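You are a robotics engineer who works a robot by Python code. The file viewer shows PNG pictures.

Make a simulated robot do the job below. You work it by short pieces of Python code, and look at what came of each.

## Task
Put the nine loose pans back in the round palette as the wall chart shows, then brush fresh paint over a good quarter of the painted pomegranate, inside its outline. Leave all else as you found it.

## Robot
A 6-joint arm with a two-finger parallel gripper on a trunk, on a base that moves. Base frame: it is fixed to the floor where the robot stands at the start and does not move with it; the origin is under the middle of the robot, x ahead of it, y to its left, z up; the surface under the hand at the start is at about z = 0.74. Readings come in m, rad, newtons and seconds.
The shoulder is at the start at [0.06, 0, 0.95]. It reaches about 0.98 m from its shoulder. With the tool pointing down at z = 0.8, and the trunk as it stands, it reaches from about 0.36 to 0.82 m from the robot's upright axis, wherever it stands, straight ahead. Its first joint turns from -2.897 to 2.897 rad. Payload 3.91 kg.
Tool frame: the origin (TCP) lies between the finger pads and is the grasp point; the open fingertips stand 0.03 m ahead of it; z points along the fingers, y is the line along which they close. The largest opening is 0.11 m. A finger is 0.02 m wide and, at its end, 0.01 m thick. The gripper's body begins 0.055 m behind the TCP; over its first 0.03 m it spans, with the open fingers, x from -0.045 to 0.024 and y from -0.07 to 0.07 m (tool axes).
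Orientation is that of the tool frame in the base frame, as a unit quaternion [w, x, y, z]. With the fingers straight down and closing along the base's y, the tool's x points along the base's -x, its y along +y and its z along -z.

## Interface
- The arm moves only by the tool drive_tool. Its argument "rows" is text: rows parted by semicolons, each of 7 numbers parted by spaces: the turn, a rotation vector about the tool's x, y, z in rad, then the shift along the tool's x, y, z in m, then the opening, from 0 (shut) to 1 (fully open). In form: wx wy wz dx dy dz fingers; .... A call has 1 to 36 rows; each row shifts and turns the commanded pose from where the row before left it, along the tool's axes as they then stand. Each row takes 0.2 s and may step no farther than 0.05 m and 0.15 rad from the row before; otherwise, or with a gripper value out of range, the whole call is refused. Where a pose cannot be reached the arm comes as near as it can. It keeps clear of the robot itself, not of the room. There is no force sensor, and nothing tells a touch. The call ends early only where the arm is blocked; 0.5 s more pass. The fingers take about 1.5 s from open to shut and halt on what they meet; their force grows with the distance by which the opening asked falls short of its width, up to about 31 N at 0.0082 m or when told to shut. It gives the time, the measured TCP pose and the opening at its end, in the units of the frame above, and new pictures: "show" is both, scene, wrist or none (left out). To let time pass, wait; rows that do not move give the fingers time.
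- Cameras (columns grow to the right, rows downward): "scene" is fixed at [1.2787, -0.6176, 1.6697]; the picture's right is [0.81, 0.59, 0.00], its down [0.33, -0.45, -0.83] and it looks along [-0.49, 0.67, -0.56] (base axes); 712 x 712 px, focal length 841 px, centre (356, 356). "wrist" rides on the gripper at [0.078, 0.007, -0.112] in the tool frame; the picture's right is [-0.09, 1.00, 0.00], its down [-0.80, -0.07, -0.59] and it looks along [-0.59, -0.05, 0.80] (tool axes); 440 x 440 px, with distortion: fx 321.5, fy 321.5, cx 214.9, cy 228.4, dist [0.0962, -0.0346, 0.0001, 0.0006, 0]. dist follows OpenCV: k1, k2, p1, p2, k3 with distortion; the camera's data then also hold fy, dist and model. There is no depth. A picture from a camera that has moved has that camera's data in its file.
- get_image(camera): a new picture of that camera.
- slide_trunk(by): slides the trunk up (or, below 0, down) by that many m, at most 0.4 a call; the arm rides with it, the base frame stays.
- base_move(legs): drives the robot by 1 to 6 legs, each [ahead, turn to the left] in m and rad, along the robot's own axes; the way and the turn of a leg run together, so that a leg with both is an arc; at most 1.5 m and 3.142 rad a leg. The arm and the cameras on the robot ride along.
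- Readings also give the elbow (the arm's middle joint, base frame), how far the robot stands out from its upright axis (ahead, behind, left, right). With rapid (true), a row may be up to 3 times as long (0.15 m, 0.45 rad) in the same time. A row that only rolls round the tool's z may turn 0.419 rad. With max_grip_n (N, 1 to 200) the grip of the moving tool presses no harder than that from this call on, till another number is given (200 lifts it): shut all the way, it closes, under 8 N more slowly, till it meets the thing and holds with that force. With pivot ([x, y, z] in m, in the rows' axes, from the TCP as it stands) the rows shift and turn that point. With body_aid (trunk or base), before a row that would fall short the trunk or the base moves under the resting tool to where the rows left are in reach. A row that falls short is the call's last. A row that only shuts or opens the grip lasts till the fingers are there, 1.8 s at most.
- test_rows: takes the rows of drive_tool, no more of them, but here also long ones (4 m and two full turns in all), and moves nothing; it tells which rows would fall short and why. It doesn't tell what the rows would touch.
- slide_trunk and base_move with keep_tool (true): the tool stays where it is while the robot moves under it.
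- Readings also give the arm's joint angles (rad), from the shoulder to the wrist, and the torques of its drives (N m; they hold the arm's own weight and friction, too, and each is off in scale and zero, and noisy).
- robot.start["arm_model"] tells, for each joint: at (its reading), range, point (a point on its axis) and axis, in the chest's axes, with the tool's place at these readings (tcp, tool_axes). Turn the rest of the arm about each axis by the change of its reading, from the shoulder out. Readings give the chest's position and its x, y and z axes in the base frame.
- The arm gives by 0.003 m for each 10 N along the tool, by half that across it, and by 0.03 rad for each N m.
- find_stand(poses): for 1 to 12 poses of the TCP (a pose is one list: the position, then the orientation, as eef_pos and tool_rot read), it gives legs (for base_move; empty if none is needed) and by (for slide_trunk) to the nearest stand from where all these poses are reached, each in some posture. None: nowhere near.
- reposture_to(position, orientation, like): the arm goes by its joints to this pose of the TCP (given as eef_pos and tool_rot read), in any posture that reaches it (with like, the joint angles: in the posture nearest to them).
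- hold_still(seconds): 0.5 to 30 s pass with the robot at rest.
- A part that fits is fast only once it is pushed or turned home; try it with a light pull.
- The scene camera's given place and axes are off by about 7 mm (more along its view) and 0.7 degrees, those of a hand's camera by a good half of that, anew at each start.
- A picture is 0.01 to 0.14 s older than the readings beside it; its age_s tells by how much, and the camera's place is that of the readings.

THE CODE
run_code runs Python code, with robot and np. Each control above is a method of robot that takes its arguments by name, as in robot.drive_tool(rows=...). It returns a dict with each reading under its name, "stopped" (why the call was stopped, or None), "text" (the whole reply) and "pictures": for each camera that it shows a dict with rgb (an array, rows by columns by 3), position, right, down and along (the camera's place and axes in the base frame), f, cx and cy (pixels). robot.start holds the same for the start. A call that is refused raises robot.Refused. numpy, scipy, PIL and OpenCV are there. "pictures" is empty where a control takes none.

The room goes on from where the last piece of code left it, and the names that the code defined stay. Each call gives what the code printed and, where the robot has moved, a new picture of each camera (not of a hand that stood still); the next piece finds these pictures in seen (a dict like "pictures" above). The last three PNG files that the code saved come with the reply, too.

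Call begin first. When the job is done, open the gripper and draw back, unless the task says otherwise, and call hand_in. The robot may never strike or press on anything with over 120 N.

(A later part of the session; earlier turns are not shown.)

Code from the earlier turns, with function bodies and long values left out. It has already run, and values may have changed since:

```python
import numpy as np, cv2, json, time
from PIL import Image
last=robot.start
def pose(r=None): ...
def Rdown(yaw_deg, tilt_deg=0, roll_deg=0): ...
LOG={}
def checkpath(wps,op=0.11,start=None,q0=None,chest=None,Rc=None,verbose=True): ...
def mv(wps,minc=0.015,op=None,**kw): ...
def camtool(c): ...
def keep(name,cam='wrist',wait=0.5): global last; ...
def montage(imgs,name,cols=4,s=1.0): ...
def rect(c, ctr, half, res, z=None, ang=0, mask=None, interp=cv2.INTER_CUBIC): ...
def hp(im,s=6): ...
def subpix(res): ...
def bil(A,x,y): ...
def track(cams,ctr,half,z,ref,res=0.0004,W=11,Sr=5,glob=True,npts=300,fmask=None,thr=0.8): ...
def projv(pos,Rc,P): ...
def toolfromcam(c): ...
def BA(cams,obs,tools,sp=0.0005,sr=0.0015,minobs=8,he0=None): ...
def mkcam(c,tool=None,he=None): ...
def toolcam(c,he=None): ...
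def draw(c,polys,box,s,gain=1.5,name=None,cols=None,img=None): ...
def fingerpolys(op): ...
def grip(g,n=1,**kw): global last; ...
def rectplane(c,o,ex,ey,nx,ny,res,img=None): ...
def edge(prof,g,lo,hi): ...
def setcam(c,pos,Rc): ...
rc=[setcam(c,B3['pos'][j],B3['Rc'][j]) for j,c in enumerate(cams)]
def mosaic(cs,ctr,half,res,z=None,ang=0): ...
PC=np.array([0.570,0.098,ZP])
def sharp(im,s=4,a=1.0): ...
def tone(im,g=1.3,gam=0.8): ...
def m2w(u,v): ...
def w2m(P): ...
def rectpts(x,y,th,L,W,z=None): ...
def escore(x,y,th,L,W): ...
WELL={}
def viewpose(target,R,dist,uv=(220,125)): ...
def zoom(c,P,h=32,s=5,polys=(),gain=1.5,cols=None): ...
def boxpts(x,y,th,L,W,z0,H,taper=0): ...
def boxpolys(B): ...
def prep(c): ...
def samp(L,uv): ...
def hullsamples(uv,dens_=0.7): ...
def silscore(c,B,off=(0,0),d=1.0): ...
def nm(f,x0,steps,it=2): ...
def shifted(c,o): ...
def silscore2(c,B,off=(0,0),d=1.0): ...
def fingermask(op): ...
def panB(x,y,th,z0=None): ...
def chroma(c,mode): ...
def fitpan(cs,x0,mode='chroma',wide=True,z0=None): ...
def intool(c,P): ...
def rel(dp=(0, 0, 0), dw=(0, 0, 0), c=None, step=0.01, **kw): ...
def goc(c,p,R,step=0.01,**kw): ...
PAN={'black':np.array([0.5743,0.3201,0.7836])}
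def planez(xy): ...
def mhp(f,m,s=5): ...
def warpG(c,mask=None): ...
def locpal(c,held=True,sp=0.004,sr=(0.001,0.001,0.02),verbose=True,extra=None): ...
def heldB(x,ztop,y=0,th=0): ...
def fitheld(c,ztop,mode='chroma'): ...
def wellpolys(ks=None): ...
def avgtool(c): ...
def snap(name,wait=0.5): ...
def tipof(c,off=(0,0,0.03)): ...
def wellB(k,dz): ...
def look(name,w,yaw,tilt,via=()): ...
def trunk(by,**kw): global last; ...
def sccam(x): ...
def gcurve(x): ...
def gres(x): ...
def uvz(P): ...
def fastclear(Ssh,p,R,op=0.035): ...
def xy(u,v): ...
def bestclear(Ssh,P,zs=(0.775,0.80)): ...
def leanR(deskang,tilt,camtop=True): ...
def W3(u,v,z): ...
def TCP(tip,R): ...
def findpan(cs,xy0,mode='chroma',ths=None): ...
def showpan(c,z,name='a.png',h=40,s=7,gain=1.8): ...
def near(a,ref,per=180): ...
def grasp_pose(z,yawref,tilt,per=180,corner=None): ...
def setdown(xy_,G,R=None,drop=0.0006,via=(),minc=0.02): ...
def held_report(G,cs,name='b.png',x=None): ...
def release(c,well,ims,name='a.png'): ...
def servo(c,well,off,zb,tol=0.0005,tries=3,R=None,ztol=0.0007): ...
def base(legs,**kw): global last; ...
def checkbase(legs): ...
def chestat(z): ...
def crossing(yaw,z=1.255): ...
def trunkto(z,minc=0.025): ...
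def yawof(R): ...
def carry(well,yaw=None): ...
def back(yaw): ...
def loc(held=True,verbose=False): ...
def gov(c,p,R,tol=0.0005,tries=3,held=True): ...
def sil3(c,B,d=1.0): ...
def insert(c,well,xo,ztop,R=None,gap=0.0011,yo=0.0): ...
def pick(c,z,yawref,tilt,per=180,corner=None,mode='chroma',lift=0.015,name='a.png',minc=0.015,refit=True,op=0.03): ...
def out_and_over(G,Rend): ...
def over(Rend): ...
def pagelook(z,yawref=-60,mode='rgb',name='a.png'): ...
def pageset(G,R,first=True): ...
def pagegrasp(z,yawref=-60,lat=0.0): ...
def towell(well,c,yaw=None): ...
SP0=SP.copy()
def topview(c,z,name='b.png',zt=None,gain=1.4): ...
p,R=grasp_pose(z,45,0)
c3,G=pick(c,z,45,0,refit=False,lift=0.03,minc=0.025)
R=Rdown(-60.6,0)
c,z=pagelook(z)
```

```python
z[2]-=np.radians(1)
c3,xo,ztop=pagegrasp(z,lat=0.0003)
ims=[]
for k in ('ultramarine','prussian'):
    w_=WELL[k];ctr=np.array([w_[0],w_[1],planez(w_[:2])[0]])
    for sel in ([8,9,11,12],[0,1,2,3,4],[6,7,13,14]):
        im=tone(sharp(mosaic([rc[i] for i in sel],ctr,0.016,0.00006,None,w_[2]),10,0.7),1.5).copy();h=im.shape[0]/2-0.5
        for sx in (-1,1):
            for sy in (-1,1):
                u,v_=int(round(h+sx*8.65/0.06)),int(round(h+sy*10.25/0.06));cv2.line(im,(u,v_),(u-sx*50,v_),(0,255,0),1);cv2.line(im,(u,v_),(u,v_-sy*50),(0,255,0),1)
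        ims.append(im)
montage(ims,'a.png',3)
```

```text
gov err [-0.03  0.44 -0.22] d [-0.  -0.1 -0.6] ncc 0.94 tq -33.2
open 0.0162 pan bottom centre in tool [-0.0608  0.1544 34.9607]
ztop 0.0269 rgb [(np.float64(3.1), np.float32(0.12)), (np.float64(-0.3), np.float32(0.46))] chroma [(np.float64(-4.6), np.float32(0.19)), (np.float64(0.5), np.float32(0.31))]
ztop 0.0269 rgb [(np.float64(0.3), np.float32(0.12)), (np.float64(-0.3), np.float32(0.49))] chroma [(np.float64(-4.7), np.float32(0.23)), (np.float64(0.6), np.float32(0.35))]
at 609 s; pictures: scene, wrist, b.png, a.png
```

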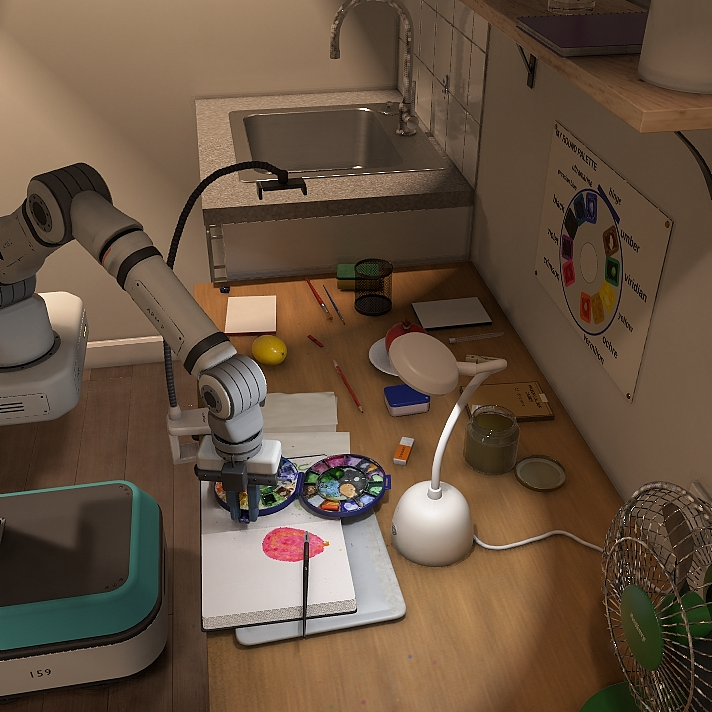

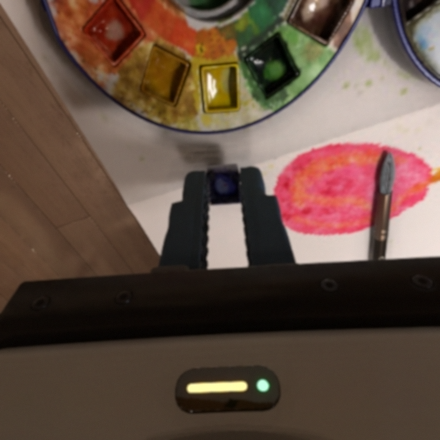

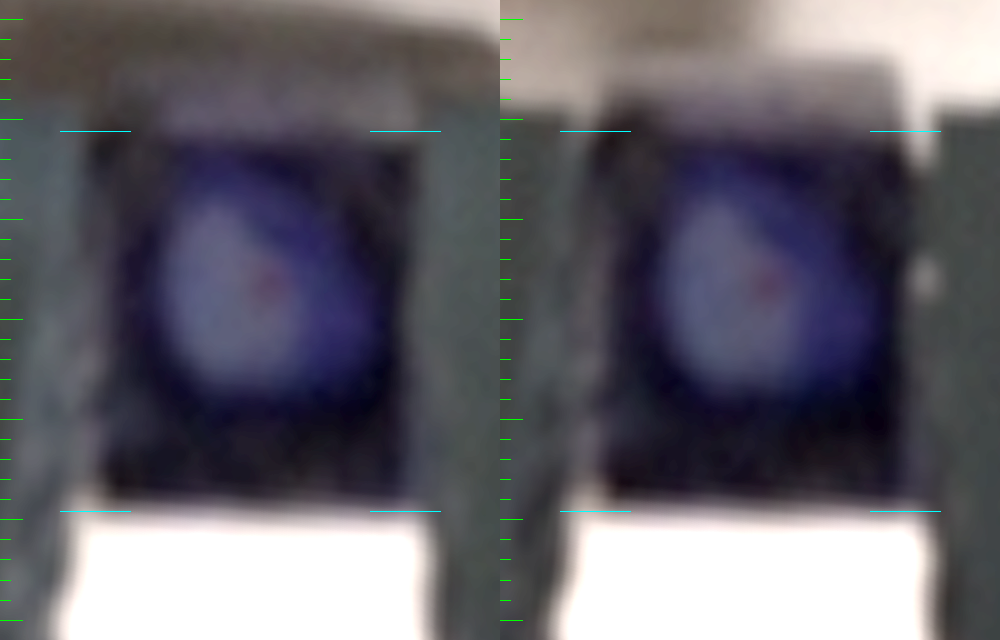

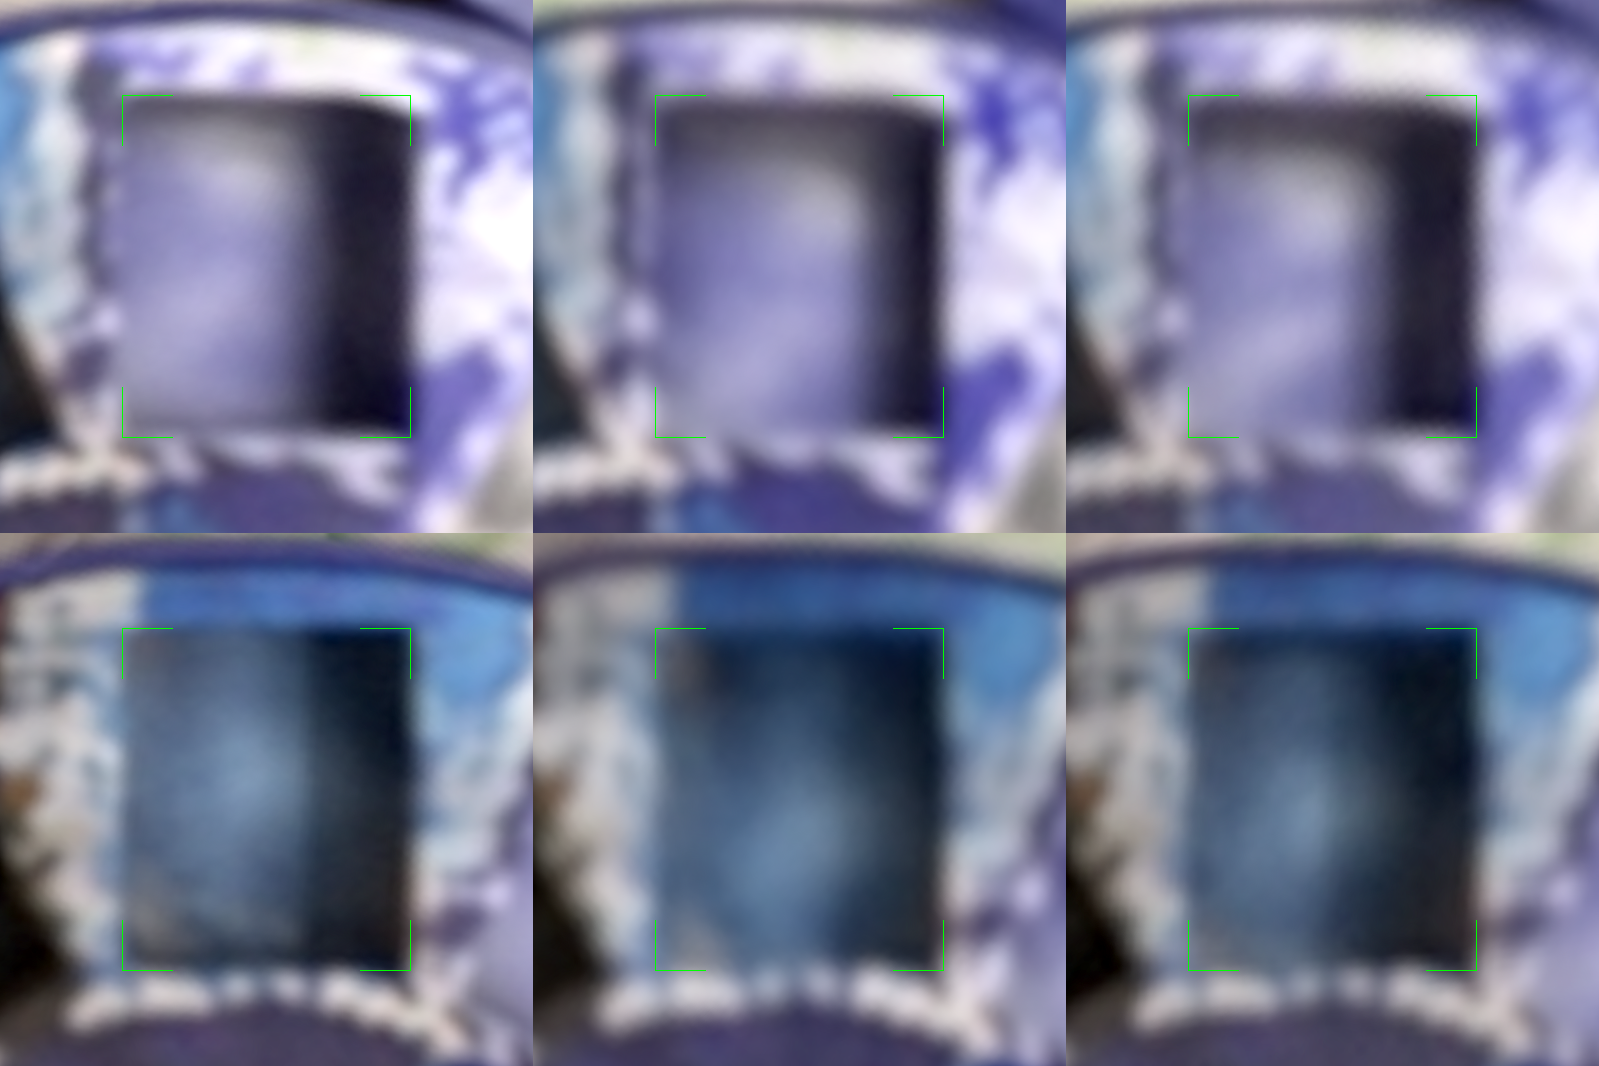

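```python
w_=WELL['ultramarine'];a_=np.radians(w_[2]);WELL['ultramarine']=[w_[0]-0.00015*np.cos(a_)+0.0001*np.sin(a_),w_[1]-0.00015*np.sin(a_)-0.0001*np.cos(a_),63.4,0.0205,0.0173]
c=towell('ultramarine',c3)
c,ims,sh=insert(c,'ultramarine',-0.0001,ztop,gap=0.0021)
if abs(sh[1])<1.0: c=release(c,'ultramarine',ims)
else: montage(ims,'a.png',2)
```

```text
check: clearance (0.0878, 'elbow', 'goose') ik err 0.0000 q_end [ 0.74  0.79  0.    1.38 -0.    0.97 -1.04]
t=612.8 pos [0.5945 0.1396 0.8195] open 0.0162 stopped None q [0.74, 0.787, 0.0, 1.384, -0.003, 0.972, -1.035] chestz 0.9466
   err mm [ 0.3073 -0.093  -0.5   ] rot [0.     0.     0.0007]
  loc d mm [-0.6   0.44 -0.12] mrad [-0.4  1.1  1. ] ncc 0.94 n 20751 sd [0.02 0.02 0.04] tcp [593.65 139.15 818.88]
  zb 4.0 err mm [ 0.03 -0.15  0.31] rot [-2.4  0.4 -3.3] ncc 0.94 d [ 0.8  0.2 -1.4] tq -32.07 -5.9
  zb 1.4 err mm [-0.54  0.66 -0.35] rot [-2.2  1.2 -3.1] ncc 0.94 d [ 0.2  0.6 -1.1] tq -31.76 -6.64
  zb 1.4 err mm [ 0.18 -0.1  -0.59] rot [-1.8  0.6 -3.2] ncc 0.94 d [-1.3  0.2 -0.4] tq -32.36 -6.4
  zb -1.3 err mm [ 0.23 -0.09  0.82] rot [-1.9  0.7 -3.2] ncc 0.94 d [-0.5 -0.7 -1.4] tq -32.48 -6.62
  zb -2.9 err mm [ 0.33 -0.02  0.08] rot [-1.8  0.9 -3.2] ncc 0.94 d [ 0.3  0.3 -0.4] tq -32.33 -6.51
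  shift in grip px -0.1 -0.1 (0.94) open 0.0162
  loc d mm [ 0.42 -0.26 -0.81] mrad [-0.6  1.   2. ] ncc 0.94 n 22422 sd [0.01 0.02 0.04] tcp [594.09 139.34 816.62]
at 622 s; pictures: scene, wrist, a.png
```

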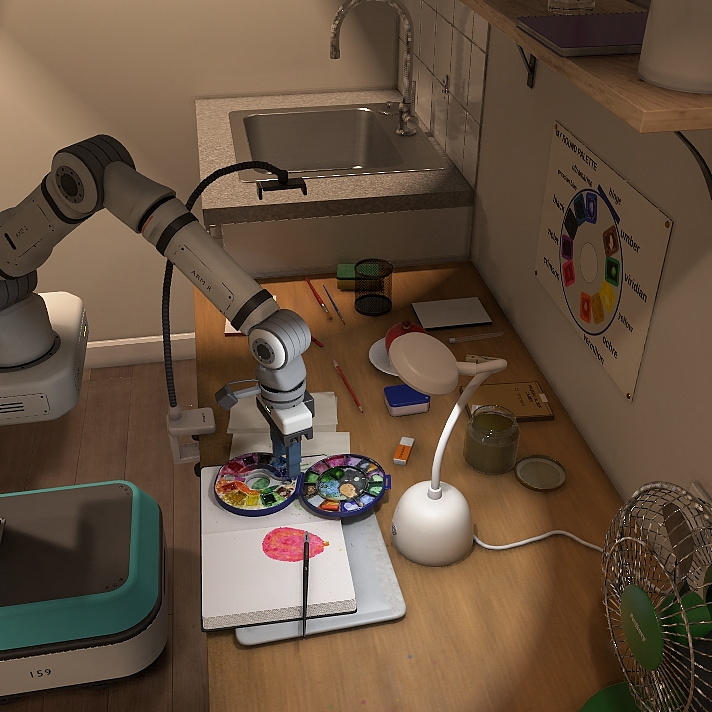

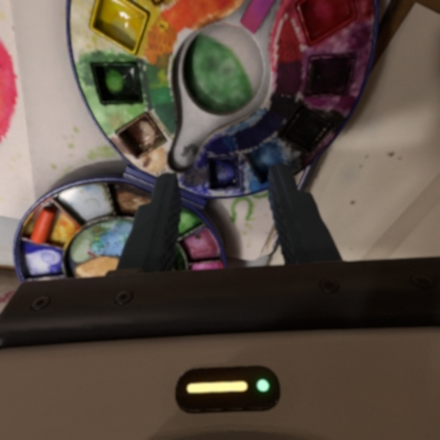

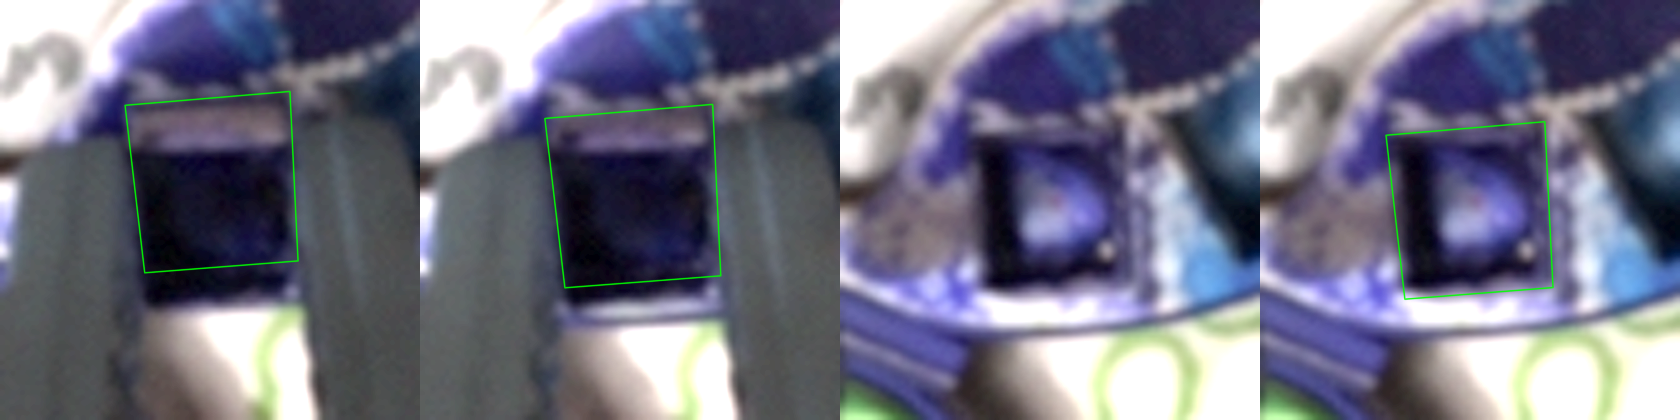

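```python
back(118)
z=PAN['blue1'].copy();p,R=grasp_pose(z,118,15,90)
r=mv([(W3(-0.26,0.44,0.85),R),(p+[0,0,0.025],R)],minc=0.03,op=0.032,g=0.032/0.11)
c=snap('h');z=findpan([c],z,'chroma',ths=[z[2]]);showpan(c,z,gain=1.4)
```

```text
check: clearance (0.0582, 'f2', 'goose') ik err 0.0000 q_end [-0.24  0.1   0.    2.09 -0.    0.95 -1.01]
t=628.9 pos [0.1604 0.4425 0.9515] open 0.0305 stopped None q [-0.236, 0.099, 0.0, 2.091, -0.002, 0.948, -1.014] chestz 0.9466
   err mm [-0.056  0.732  1.5  ] rot [ 0.0034 -0.0021 -0.0001]
check: clearance (0.0389, 'body', 'counter') ik err 0.0000 q_end [-0.42  0.43  0.    2.16  0.5   0.41 -1.28]
t=631.2 pos [0.0756 0.5437 0.8003] open 0.0322 stopped None q [-0.417, 0.429, 0.0, 2.162, 0.49, 0.422, -1.269] chestz 0.9466
   err mm [-0.9933  0.0703  1.034 ] rot [-0.0055  0.0035 -0.0024]
fit [0.0727 0.5493] th 26.7 score -0.660 []
at 632 s; pictures: scene, wrist, a.png
```

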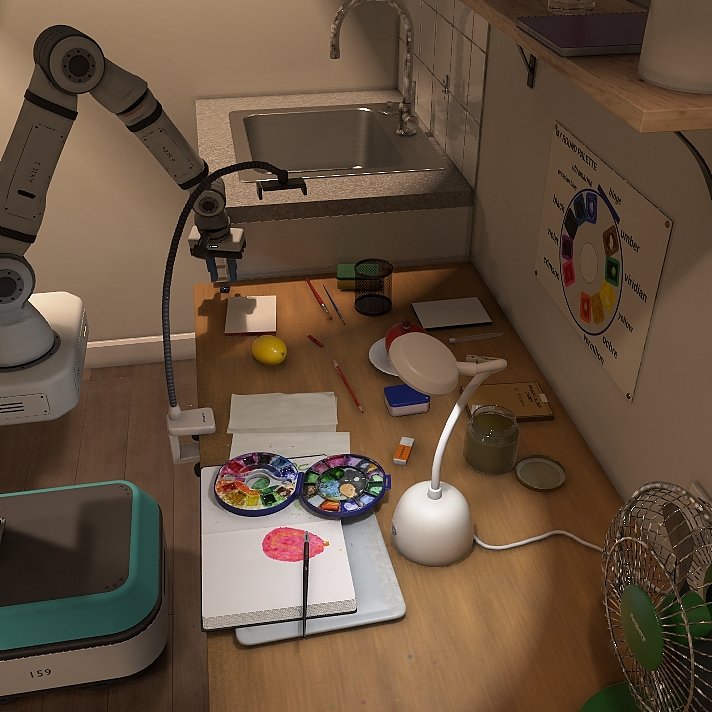

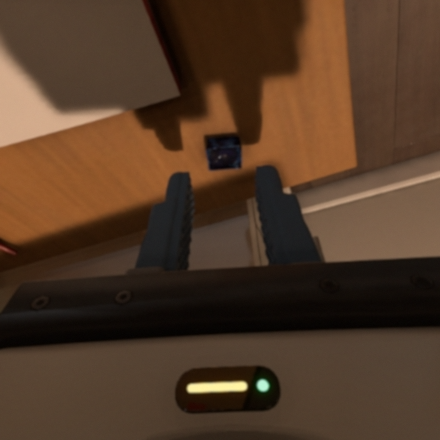

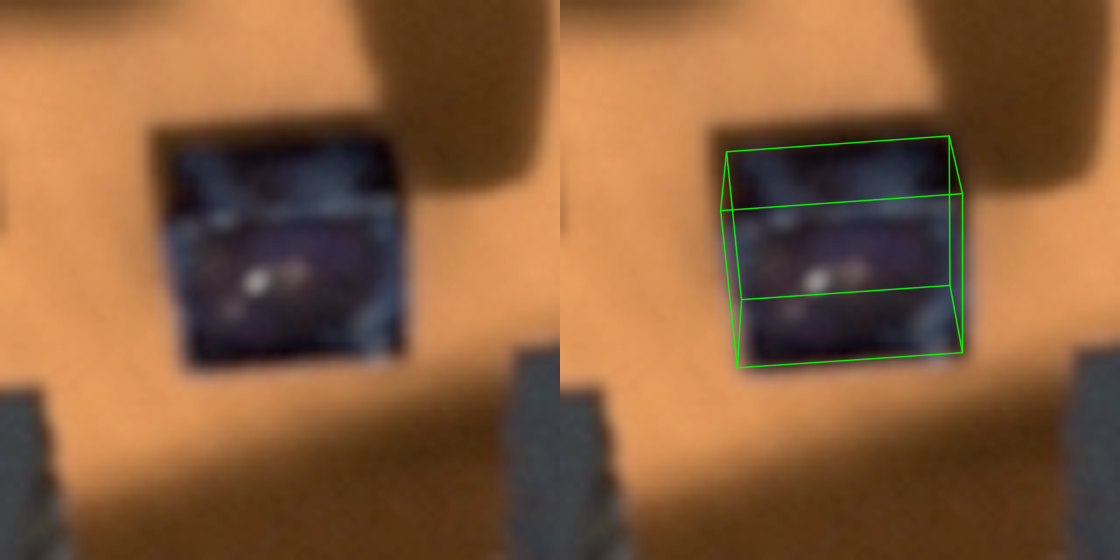

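```python
c3,G=pick(c,z,118,15,per=90,corner=0.0022,minc=0.025,op=0.031,name='b.png')
assert 0.018<last['opening']<0.0205
p,R0=pose()
r=mv([(p+[0,0,0.02],R0),(W3(-0.25,0.45,0.86),R0),(W3(-0.19,0.43,0.95),Rdown(100))],minc=0.03,op=0.02)
SP=SP0+0.009*np.array([np.cos(np.radians(-60.6)),np.sin(np.radians(-60.6))])
R=Rdown(29.4,15);over(R);z=pageset(G,R);c,z=pagelook(z);SP=SP0
```

```text
check: clearance (0.0368, 'body', 'counter') ik err 0.0000 q_end [-0.42  0.45  0.    2.17  0.53  0.38 -1.28]
 hover err [-0.6 -0.6 11.8] [0.073  0.5502 0.4645]
 low err [-0.2  0.4  0.1]
 opening 0.0189 grasp tcp z 0.7738
check: clearance (0.0364, 'body', 'counter') ik err 0.0000 q_end [-0.24  0.1   0.    2.09 -0.    0.95 -0.7 ]
t=640.5 pos [0.162  0.4416 0.9503] open 0.0189 stopped None q [-0.23, 0.105, 0.0, 2.087, 0.002, 0.953, -0.705] chestz 0.9466
   err mm [ 1.544 -0.168  0.3  ] rot [-0.0018  0.0041 -0.0032]
check: clearance (0.0624, 'f2', 'goose') ik err 0.0000 q_end [ 0.99  0.75  0.    1.44  0.24  0.77 -0.85]
t=648.0 pos [0.6237 0.0151 0.8372] open 0.0189 stopped None q [0.981, 0.754, 0.0, 1.415, 0.232, 0.778, -0.841] chestz 0.9466
   err mm [4.2819 4.9409 2.2   ] rot [-0.0045 -0.003   0.0065]
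 set err [-0.  -0.3  0.6]
[ 0.6185  0.0095 -1.0506] -60.19522321547025 -0.41019198302913334
at 657 s; pictures: scene, wrist, b.png, a.png
```

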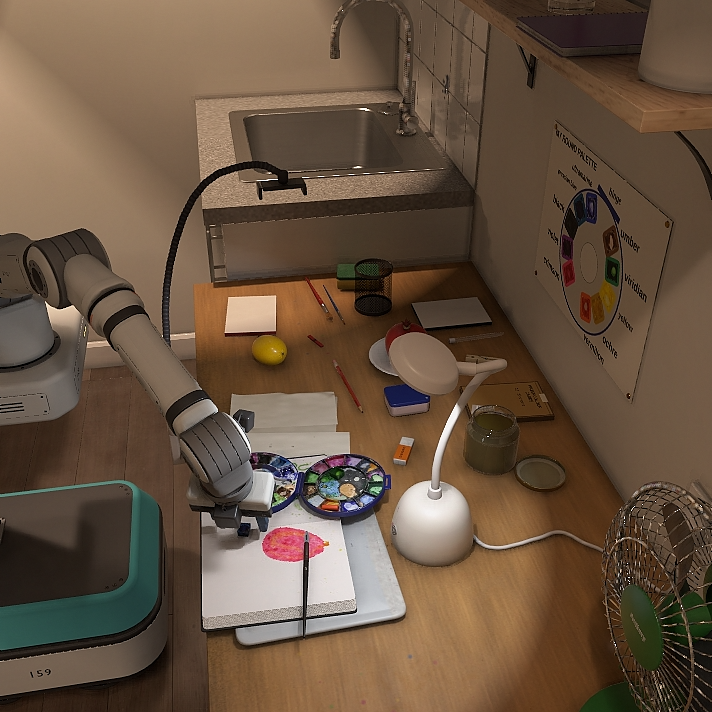

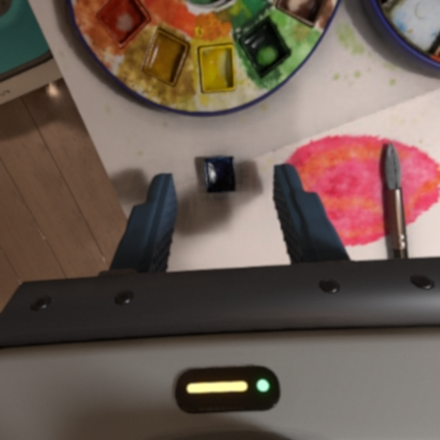

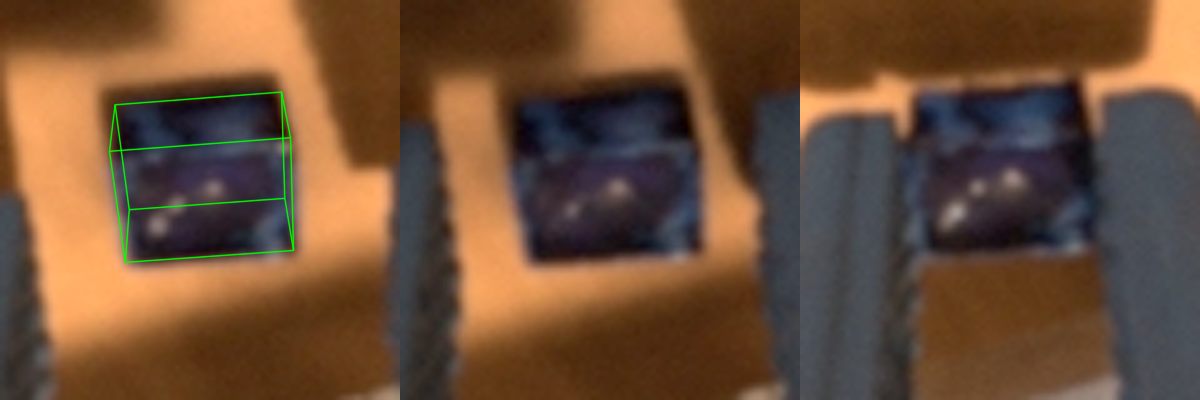

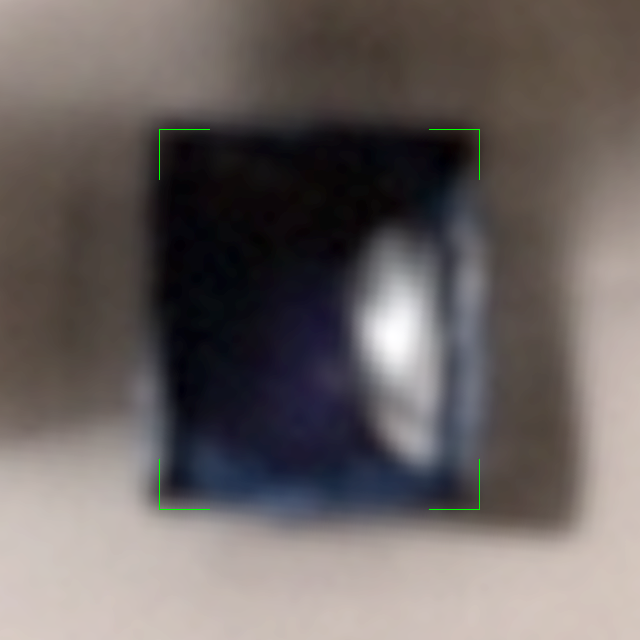

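```python
c3,xo,ztop=pagegrasp(z,lat=0.0002)
fe=fitheld(c3,ztop,'rgb')[1][0]/1000;print(xo,fe);assert abs(fe-xo)<0.0007 and 0.015<last['opening']<0.0175
c=towell('prussian',c3)
c,ims,sh=insert(c,'prussian',(xo+fe)/2+0.0001,ztop,gap=0.0014)
if abs(sh[1])<1.0: c=release(c,'prussian',ims)
else: montage(ims,'a.png',2)
```

```text
gov err [ 0.38 -0.96 -0.21] d [ 0.3 -0.9 -1. ] ncc 0.94 tq -33.85
  gov err [-0.13 -0.09 -0.48] d [ 0.7 -0.3 -0.7] ncc 0.94 tq -33.08
open 0.0162 pan bottom centre in tool [ 0.0218 -0.4692 34.4018]
ztop 0.0263 rgb [(np.float64(2.7), np.float32(0.16)), (np.float64(-0.2), np.float32(0.47))] chroma [(np.float64(-4.2), np.float32(0.18)), (np.float64(0.8), np.float32(0.55))]
ztop 0.0263 rgb [(np.float64(0.4), np.float32(0.14)), (np.float64(-0.2), np.float32(0.52))] chroma [(np.float64(-3.9), np.float32(0.2)), (np.float64(0.9), np.float32(0.61))]
2.177551701521455e-05 -0.0002
check: clearance (0.0874, 'elbow', 'goose') ik err 0.0000 q_end [ 0.73  0.73  0.    1.48 -0.    0.92 -1.49]
t=670.3 pos [0.5702 0.1486 0.8195] open 0.0162 stopped None q [0.726, 0.737, 0.0, 1.48, 0.003, 0.93, -1.487] chestz 0.9465
   err mm [-0.1195  1.7595 -0.5   ] rot [ 0.      0.0057 -0.0026]
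  loc d mm [ 0.52  0.32 -1.11] mrad [-0.3  0.4  0.6] ncc 0.95 n 20681 sd [0.02 0.02 0.04] tcp [570.86 147.56 819.04]
  zb 4.0 err mm [-0.24  0.4   0.09] rot [ 0.9  6.3 -3.2] ncc 0.95 d [-0.7 -0.1 -0.5] tq -30.14 -6.54
  zb 1.4 err mm [-0.03  0.38  0.01] rot [ 0.7  5.1 -3.4] ncc 0.95 d [ 0.3 -0.  -0. ] tq -31.08 -6.57
  zb 1.4 err mm [0.   0.38 0.08] rot [ 0.6  5.2 -3.4] ncc 0.95 d [ 0.4 -0.  -0. ] tq -30.37 -6.23
  zb -1.3 err mm [-0.03 -0.93  1.67] rot [ 0.7  4.3 -3.5] ncc 0.95 d [ 0.2 -0.2 -0.4] tq -27.39 -5.9
  RESISTANCE at the mouth, backing off
at 676 s; pictures: scene, wrist, b.png, a.png
```

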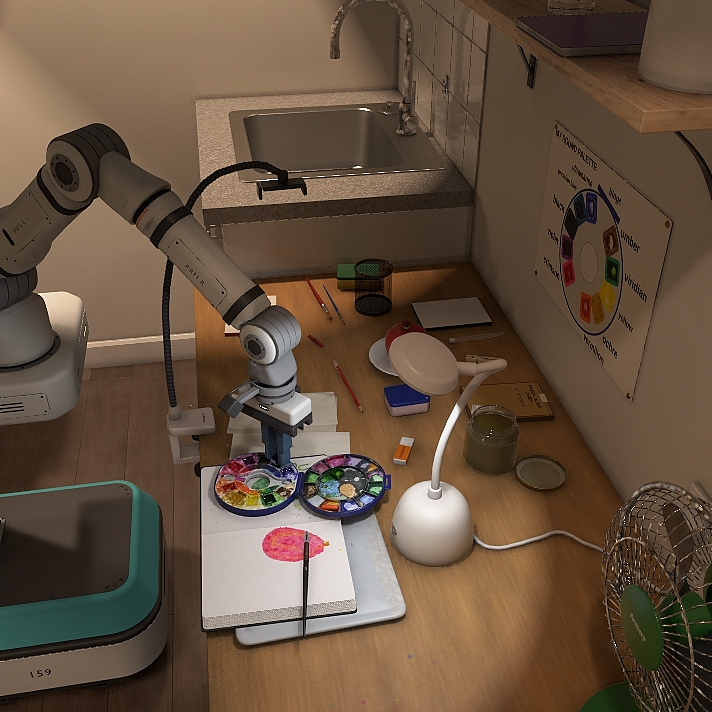

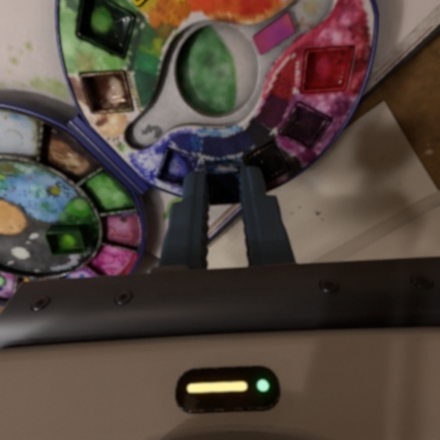

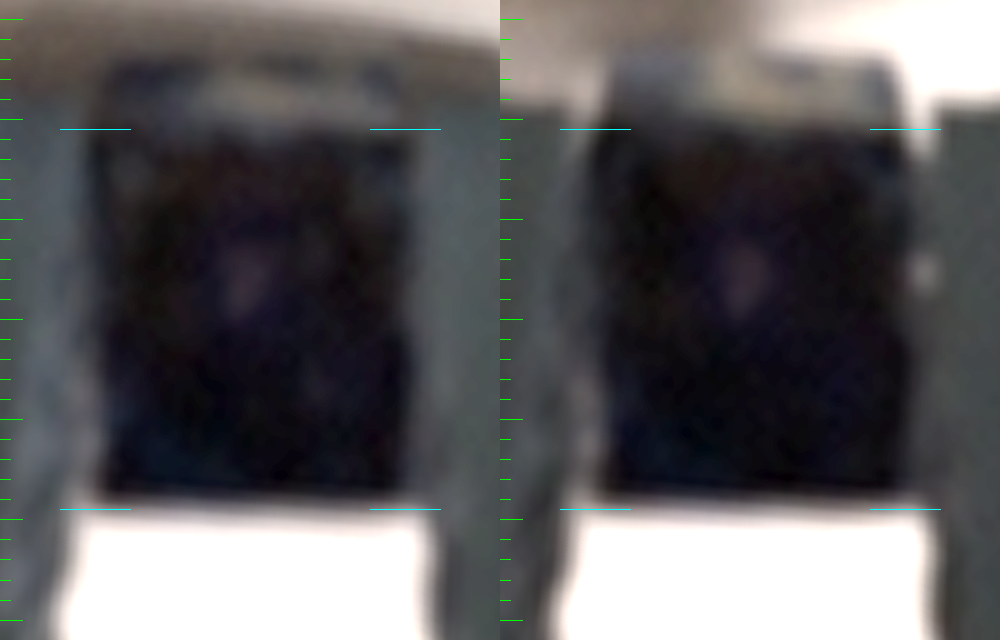

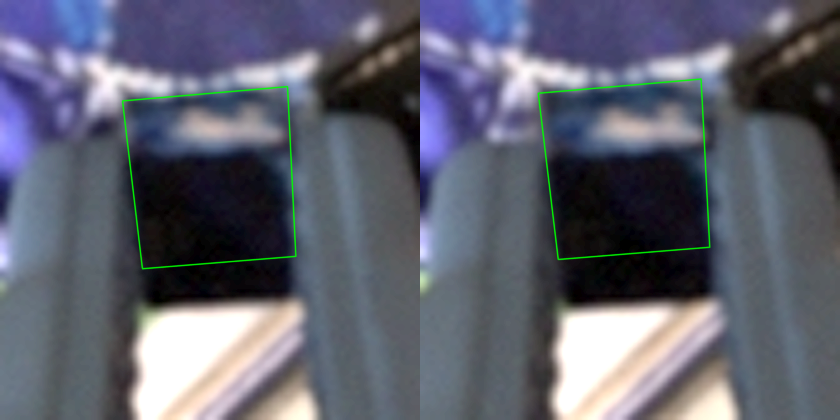

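```python
print(fitheld(c,ztop,'rgb'))
c,ims,sh=insert(c,'prussian',0.0,ztop,gap=0.0014)
if abs(sh[1])<1.0: c=release(c,'prussian',ims)
else: montage(ims,'a.png',2)
```

```text
[(np.float64(3.3), np.float32(0.23)), (np.float64(-0.2), np.float32(0.37))]
  zb 4.0 err mm [ 0.3  -0.57  0.66] rot [ 1.   5.5 -3.4] ncc 0.95 d [ 0.2 -0.2 -0.9] tq -30.55 -5.88
  zb 1.4 err mm [-0.19  0.21 -0.06] rot [ 0.8  5.5 -3.5] ncc 0.95 d [ 0.4  0.  -0.7] tq -30.78 -6.6
  zb -1.3 err mm [-0.1   0.15 -0.67] rot [ 0.2  5.5 -3.4] ncc 0.95 d [ 0.1  0.3 -0.7] tq -30.68 -6.55
  zb -3.0 err mm [ 0.62 -0.57  0.78] rot [ 0.6  5.9 -3.2] ncc 0.95 d [-0.1  0.8 -0.2] tq -30.62 -6.67
  zb -3.0 err mm [-0.4  -0.22  0.16] rot [ 0.6  5.3 -5.4] ncc 0.95 d [ 0.3  0.8 -0.6] tq -29.98 -6.03
  shift in grip px -0.1 -0.1 (0.82) open 0.0162
  loc d mm [ 0.24 -0.28 -0.66] mrad [-0.   0.5 -1.5] ncc 0.95 n 22405 sd [0.01 0.02 0.04] tcp [570.55 146.84 816.41]
at 684 s; pictures: scene, wrist, a.png
```

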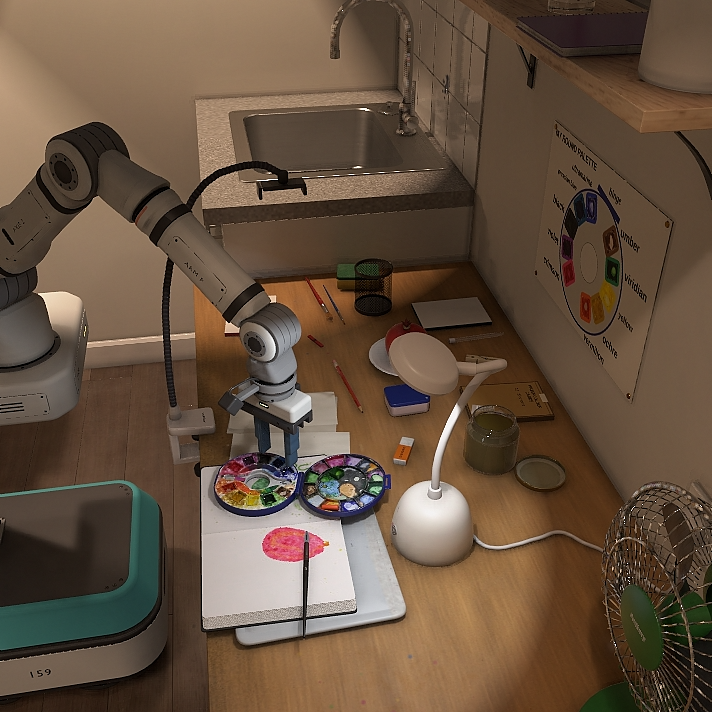

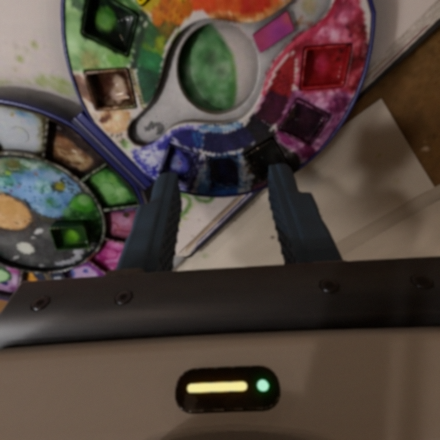

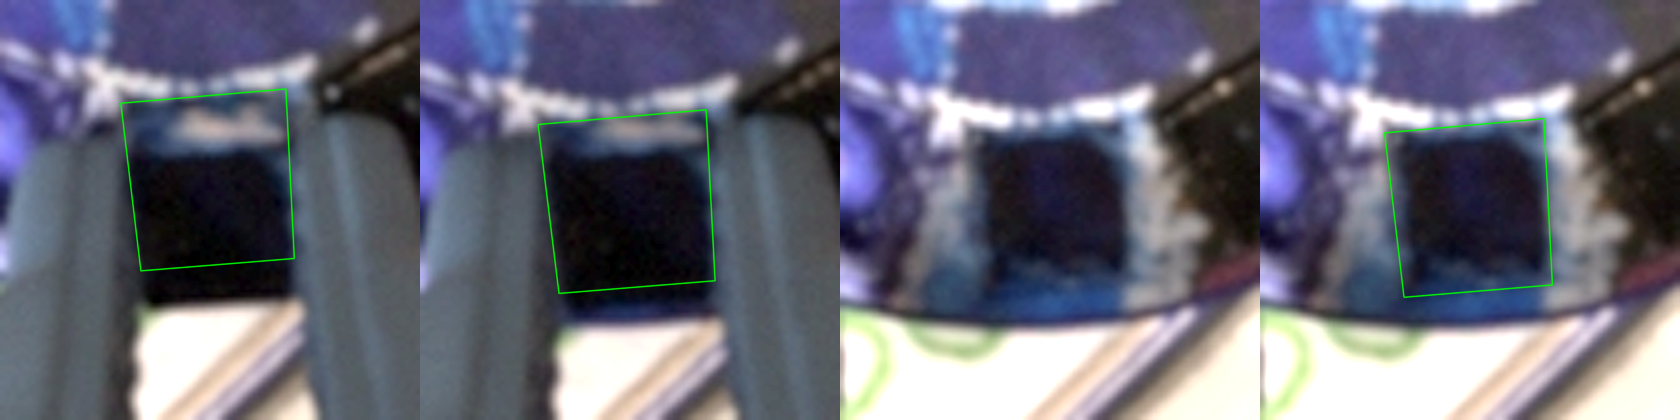

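```python
r=rel([0,0,0.04],c=c,step=0.02,quiet=True);r=grip(1.0)
vs=[(90,-20,0.21),(60,25,0.23),(20,-20,0.21),(-20,25,0.23),(-60,-15,0.21),(-110,22,0.23),(-100,-20,0.21)];vv=[]
for i,(y,tl_,d) in enumerate(vs):
    R=Rdown(y,tl_);p=viewpose(PC,R,d,(220,135) if tl_<0 else (220,115))
    tipz=min((p+R@np.array([sx*0.01,sy*0.065,0.03]))[2] for sx in(-1,1) for sy in (-1,1));assert tipz>0.80,tipz
    r=mv((p,R),quiet=True,astep=0.12,minc=0.03);vv.append(locpal(snap('v%d'%i),held=False))
M2=mosaic(vv,PC,0.068,0.00012);Image.fromarray(tone(sharp(M2,6,0.8))).save('a.png')
montage([tone(vv[i]['rgb'][10:230,90:360],1.4) for i in (1,3,5)],'b.png',2,3.2)
```

```text
loc d mm [ 0.36  0.35 -0.41] mrad [-0.1  0.5 -0.3] ncc 0.95 n 34600 sd [0.03 0.03 0.03] tcp [570.87 133.65 841.23]
  loc d mm [-0.24 -0.01 -0.2 ] mrad [ 0.4  3.3 -1. ] ncc 0.91 n 34501 sd [0.03 0.03 0.04] tcp [556.3   73.84 868.08]
  loc d mm [ 0.17  0.54 -0.09] mrad [ 0.3  1.4 -2.3] ncc 0.95 n 34600 sd [0.03 0.03 0.04] tcp [603.69 111.52 842.02]
  loc d mm [-0.   -0.47 -1.34] mrad [-0.8  4.4 -1.5] ncc 0.85 n 34600 sd [0.03 0.04 0.05] tcp [542.97 107.86 868.06]
  loc d mm [ 0.24 -0.3  -0.27] mrad [-0.1  0.5  0.1] ncc 0.95 n 34600 sd [0.03 0.03 0.03] tcp [583.43  73.01 843.68]
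  loc d mm [ 1.57  0.54 -0.2 ] mrad [-1.6  3.5 -0. ] ncc 0.91 n 34600 sd [0.03 0.03 0.05] tcp [579.3  120.39 870.89]
  loc d mm [ 0.68 -0.29 -0.05] mrad [0.5 0.1 0.6] ncc 0.95 n 34600 sd [0.03 0.03 0.04] tcp [564.21  64.48 840.8 ]
at 705 s; pictures: scene, wrist, a.png, b.png
```

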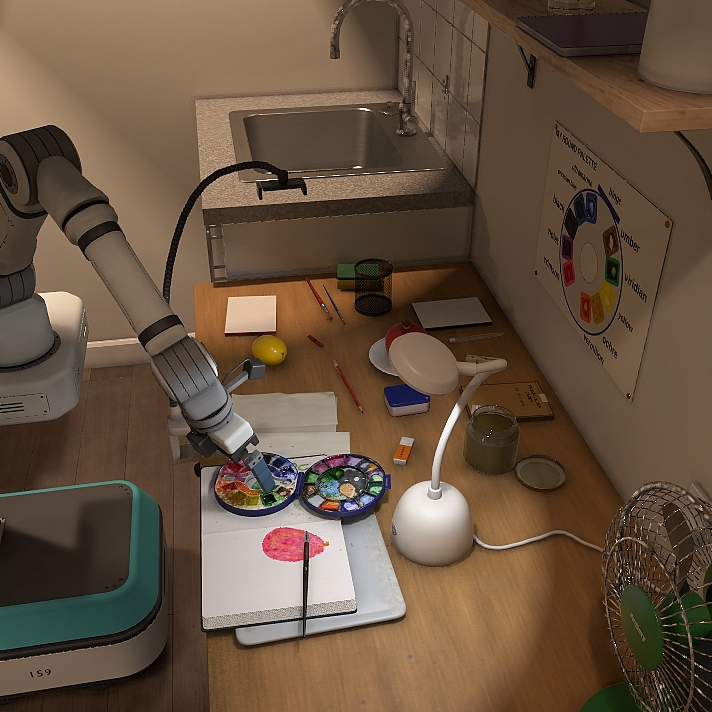

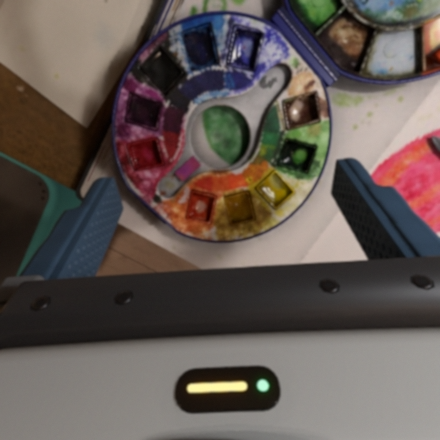

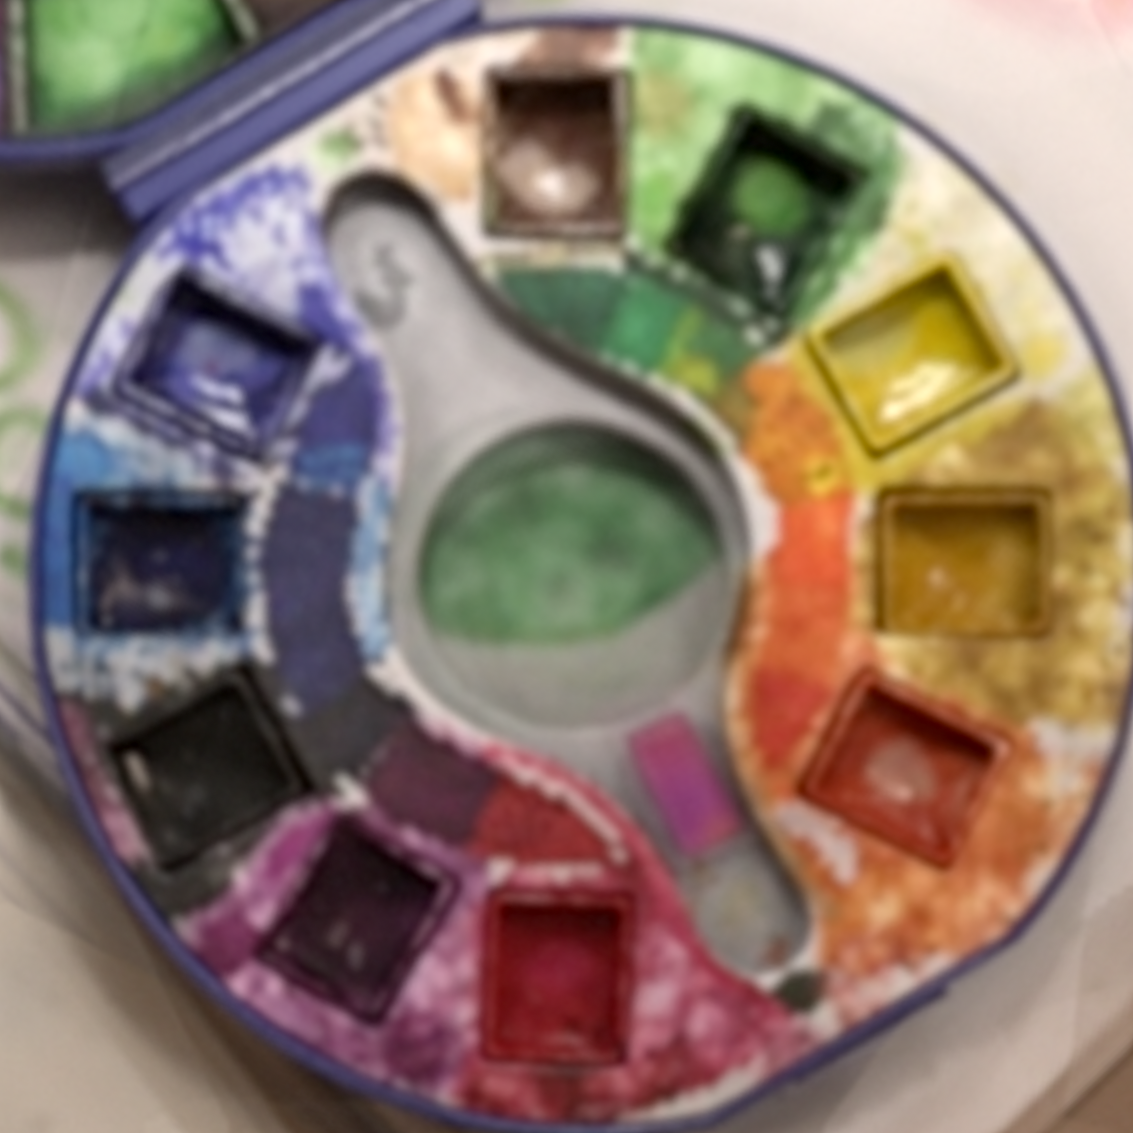

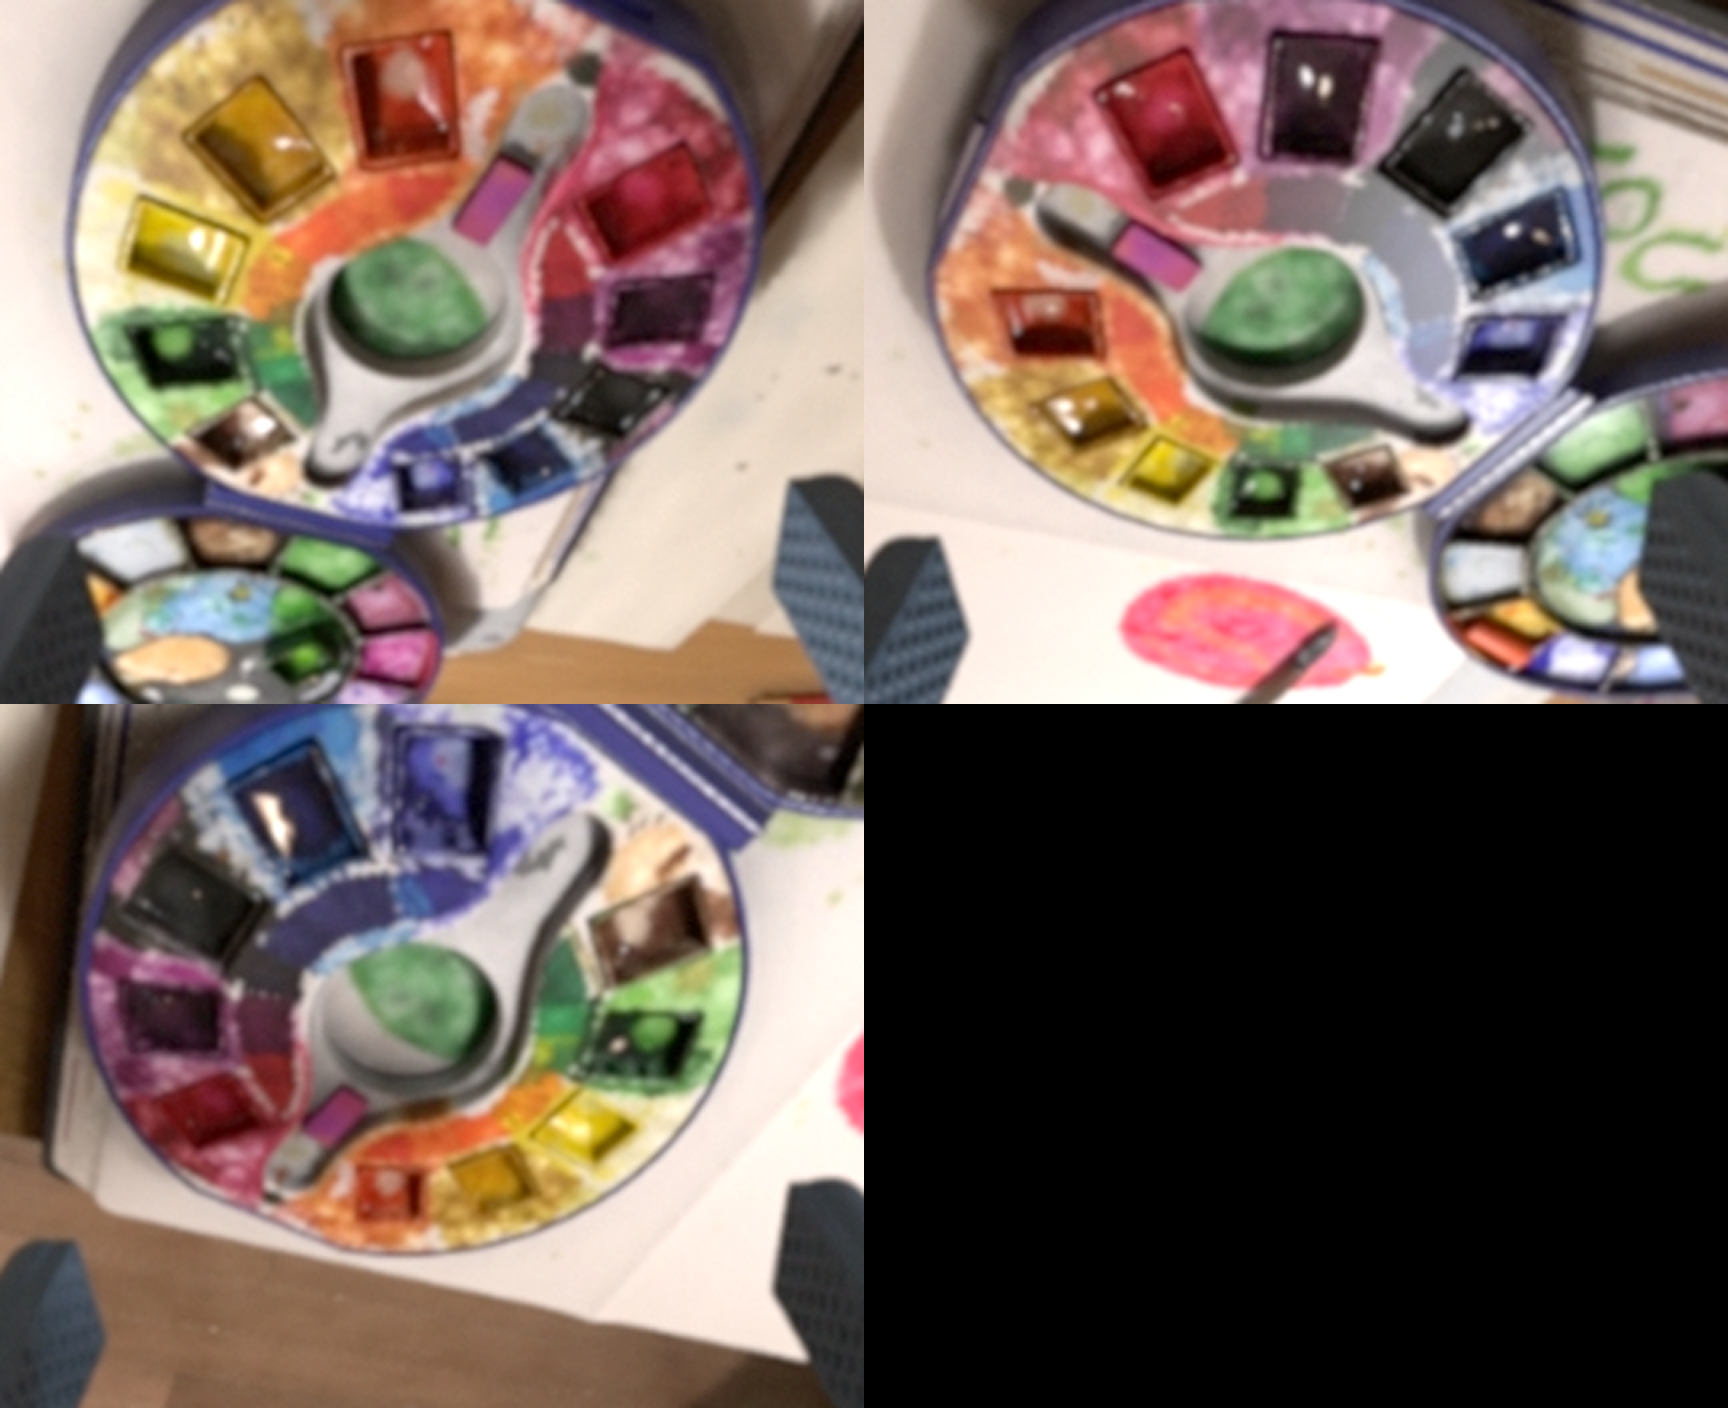

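```python
r=mv([(W3(0.36,0.42,0.92),Rdown(-60)),(W3(0.40,0.30,1.0),Rdown(10))],astep=0.12)
a=look('L0',W3(0.42,0.10,1.16),20,60)
b=look('L1',W3(0.50,0.12,1.30),10,50)
d=look('L2',W3(0.28,0.14,1.16),35,65)
LOG['sc4']=keep('sc4','scene',0)
montage([tone(x['rgb'][:280],1.1) for x in (a,b,d)],'a.png',2,2)
```

```text
check: clearance (0.1516, 'f2', 'clamp') ik err 0.0000 q_end [ 1.09  0.43  0.    1.49 -0.    1.22 -0.46]
t=709.4 pos [ 0.4954 -0.0611  1.0011] open 0.1098 stopped None q [1.096, 0.422, 0.0, 1.494, 0.009, 1.227, -0.464] chestz 0.9465
   err mm [-0.84 -0.78  1.1 ] rot [ 0.0083 -0.0033 -0.0003]
check: clearance (0.2311, 'upper', 'goose') ik err 0.0000 q_end [ 1.46  0.37  0.    1.71  1.29  0.86 -1.82]
t=711.8 pos [ 0.5372 -0.157   1.058 ] open 0.1098 stopped None q [1.457, 0.361, 0.0, 1.716, 1.288, 0.853, -1.812] chestz 0.9465
   err mm [-1.9005  0.7594  0.5   ] rot [-0.0024  0.0032 -0.0043]
check: clearance (0.2467, 'upper', 'goose') ik err 0.0000 q_end [ 1.44  0.52  0.    1.09  0.73  0.99 -1.05]
t=714.6 pos [ 0.6008 -0.2329  1.1688] open 0.1098 stopped None q [1.438, 0.524, 0.0, 1.077, 0.721, 0.986, -1.042] chestz 0.9465
   err mm [ 2.3067 -0.7616  0.5715] rot [-0.0057 -0.003  -0.0005]
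check: clearance (0.1625, 'f1', 'goose') ik err 0.0000 q_end [ 1.31  0.07  0.    2.12  1.43  0.97 -2.04]
t=718.2 pos [0.4514 0.0158 1.073 ] open 0.1098 stopped None q [1.311, 0.068, 0.0, 2.121, 1.436, 0.963, -2.044] chestz 0.9465
   err mm [ 0.2792  1.9695 -0.3633] rot [ 0.0006 -0.003  -0.0019]
at 719 s; pictures: scene, wrist, a.png
```

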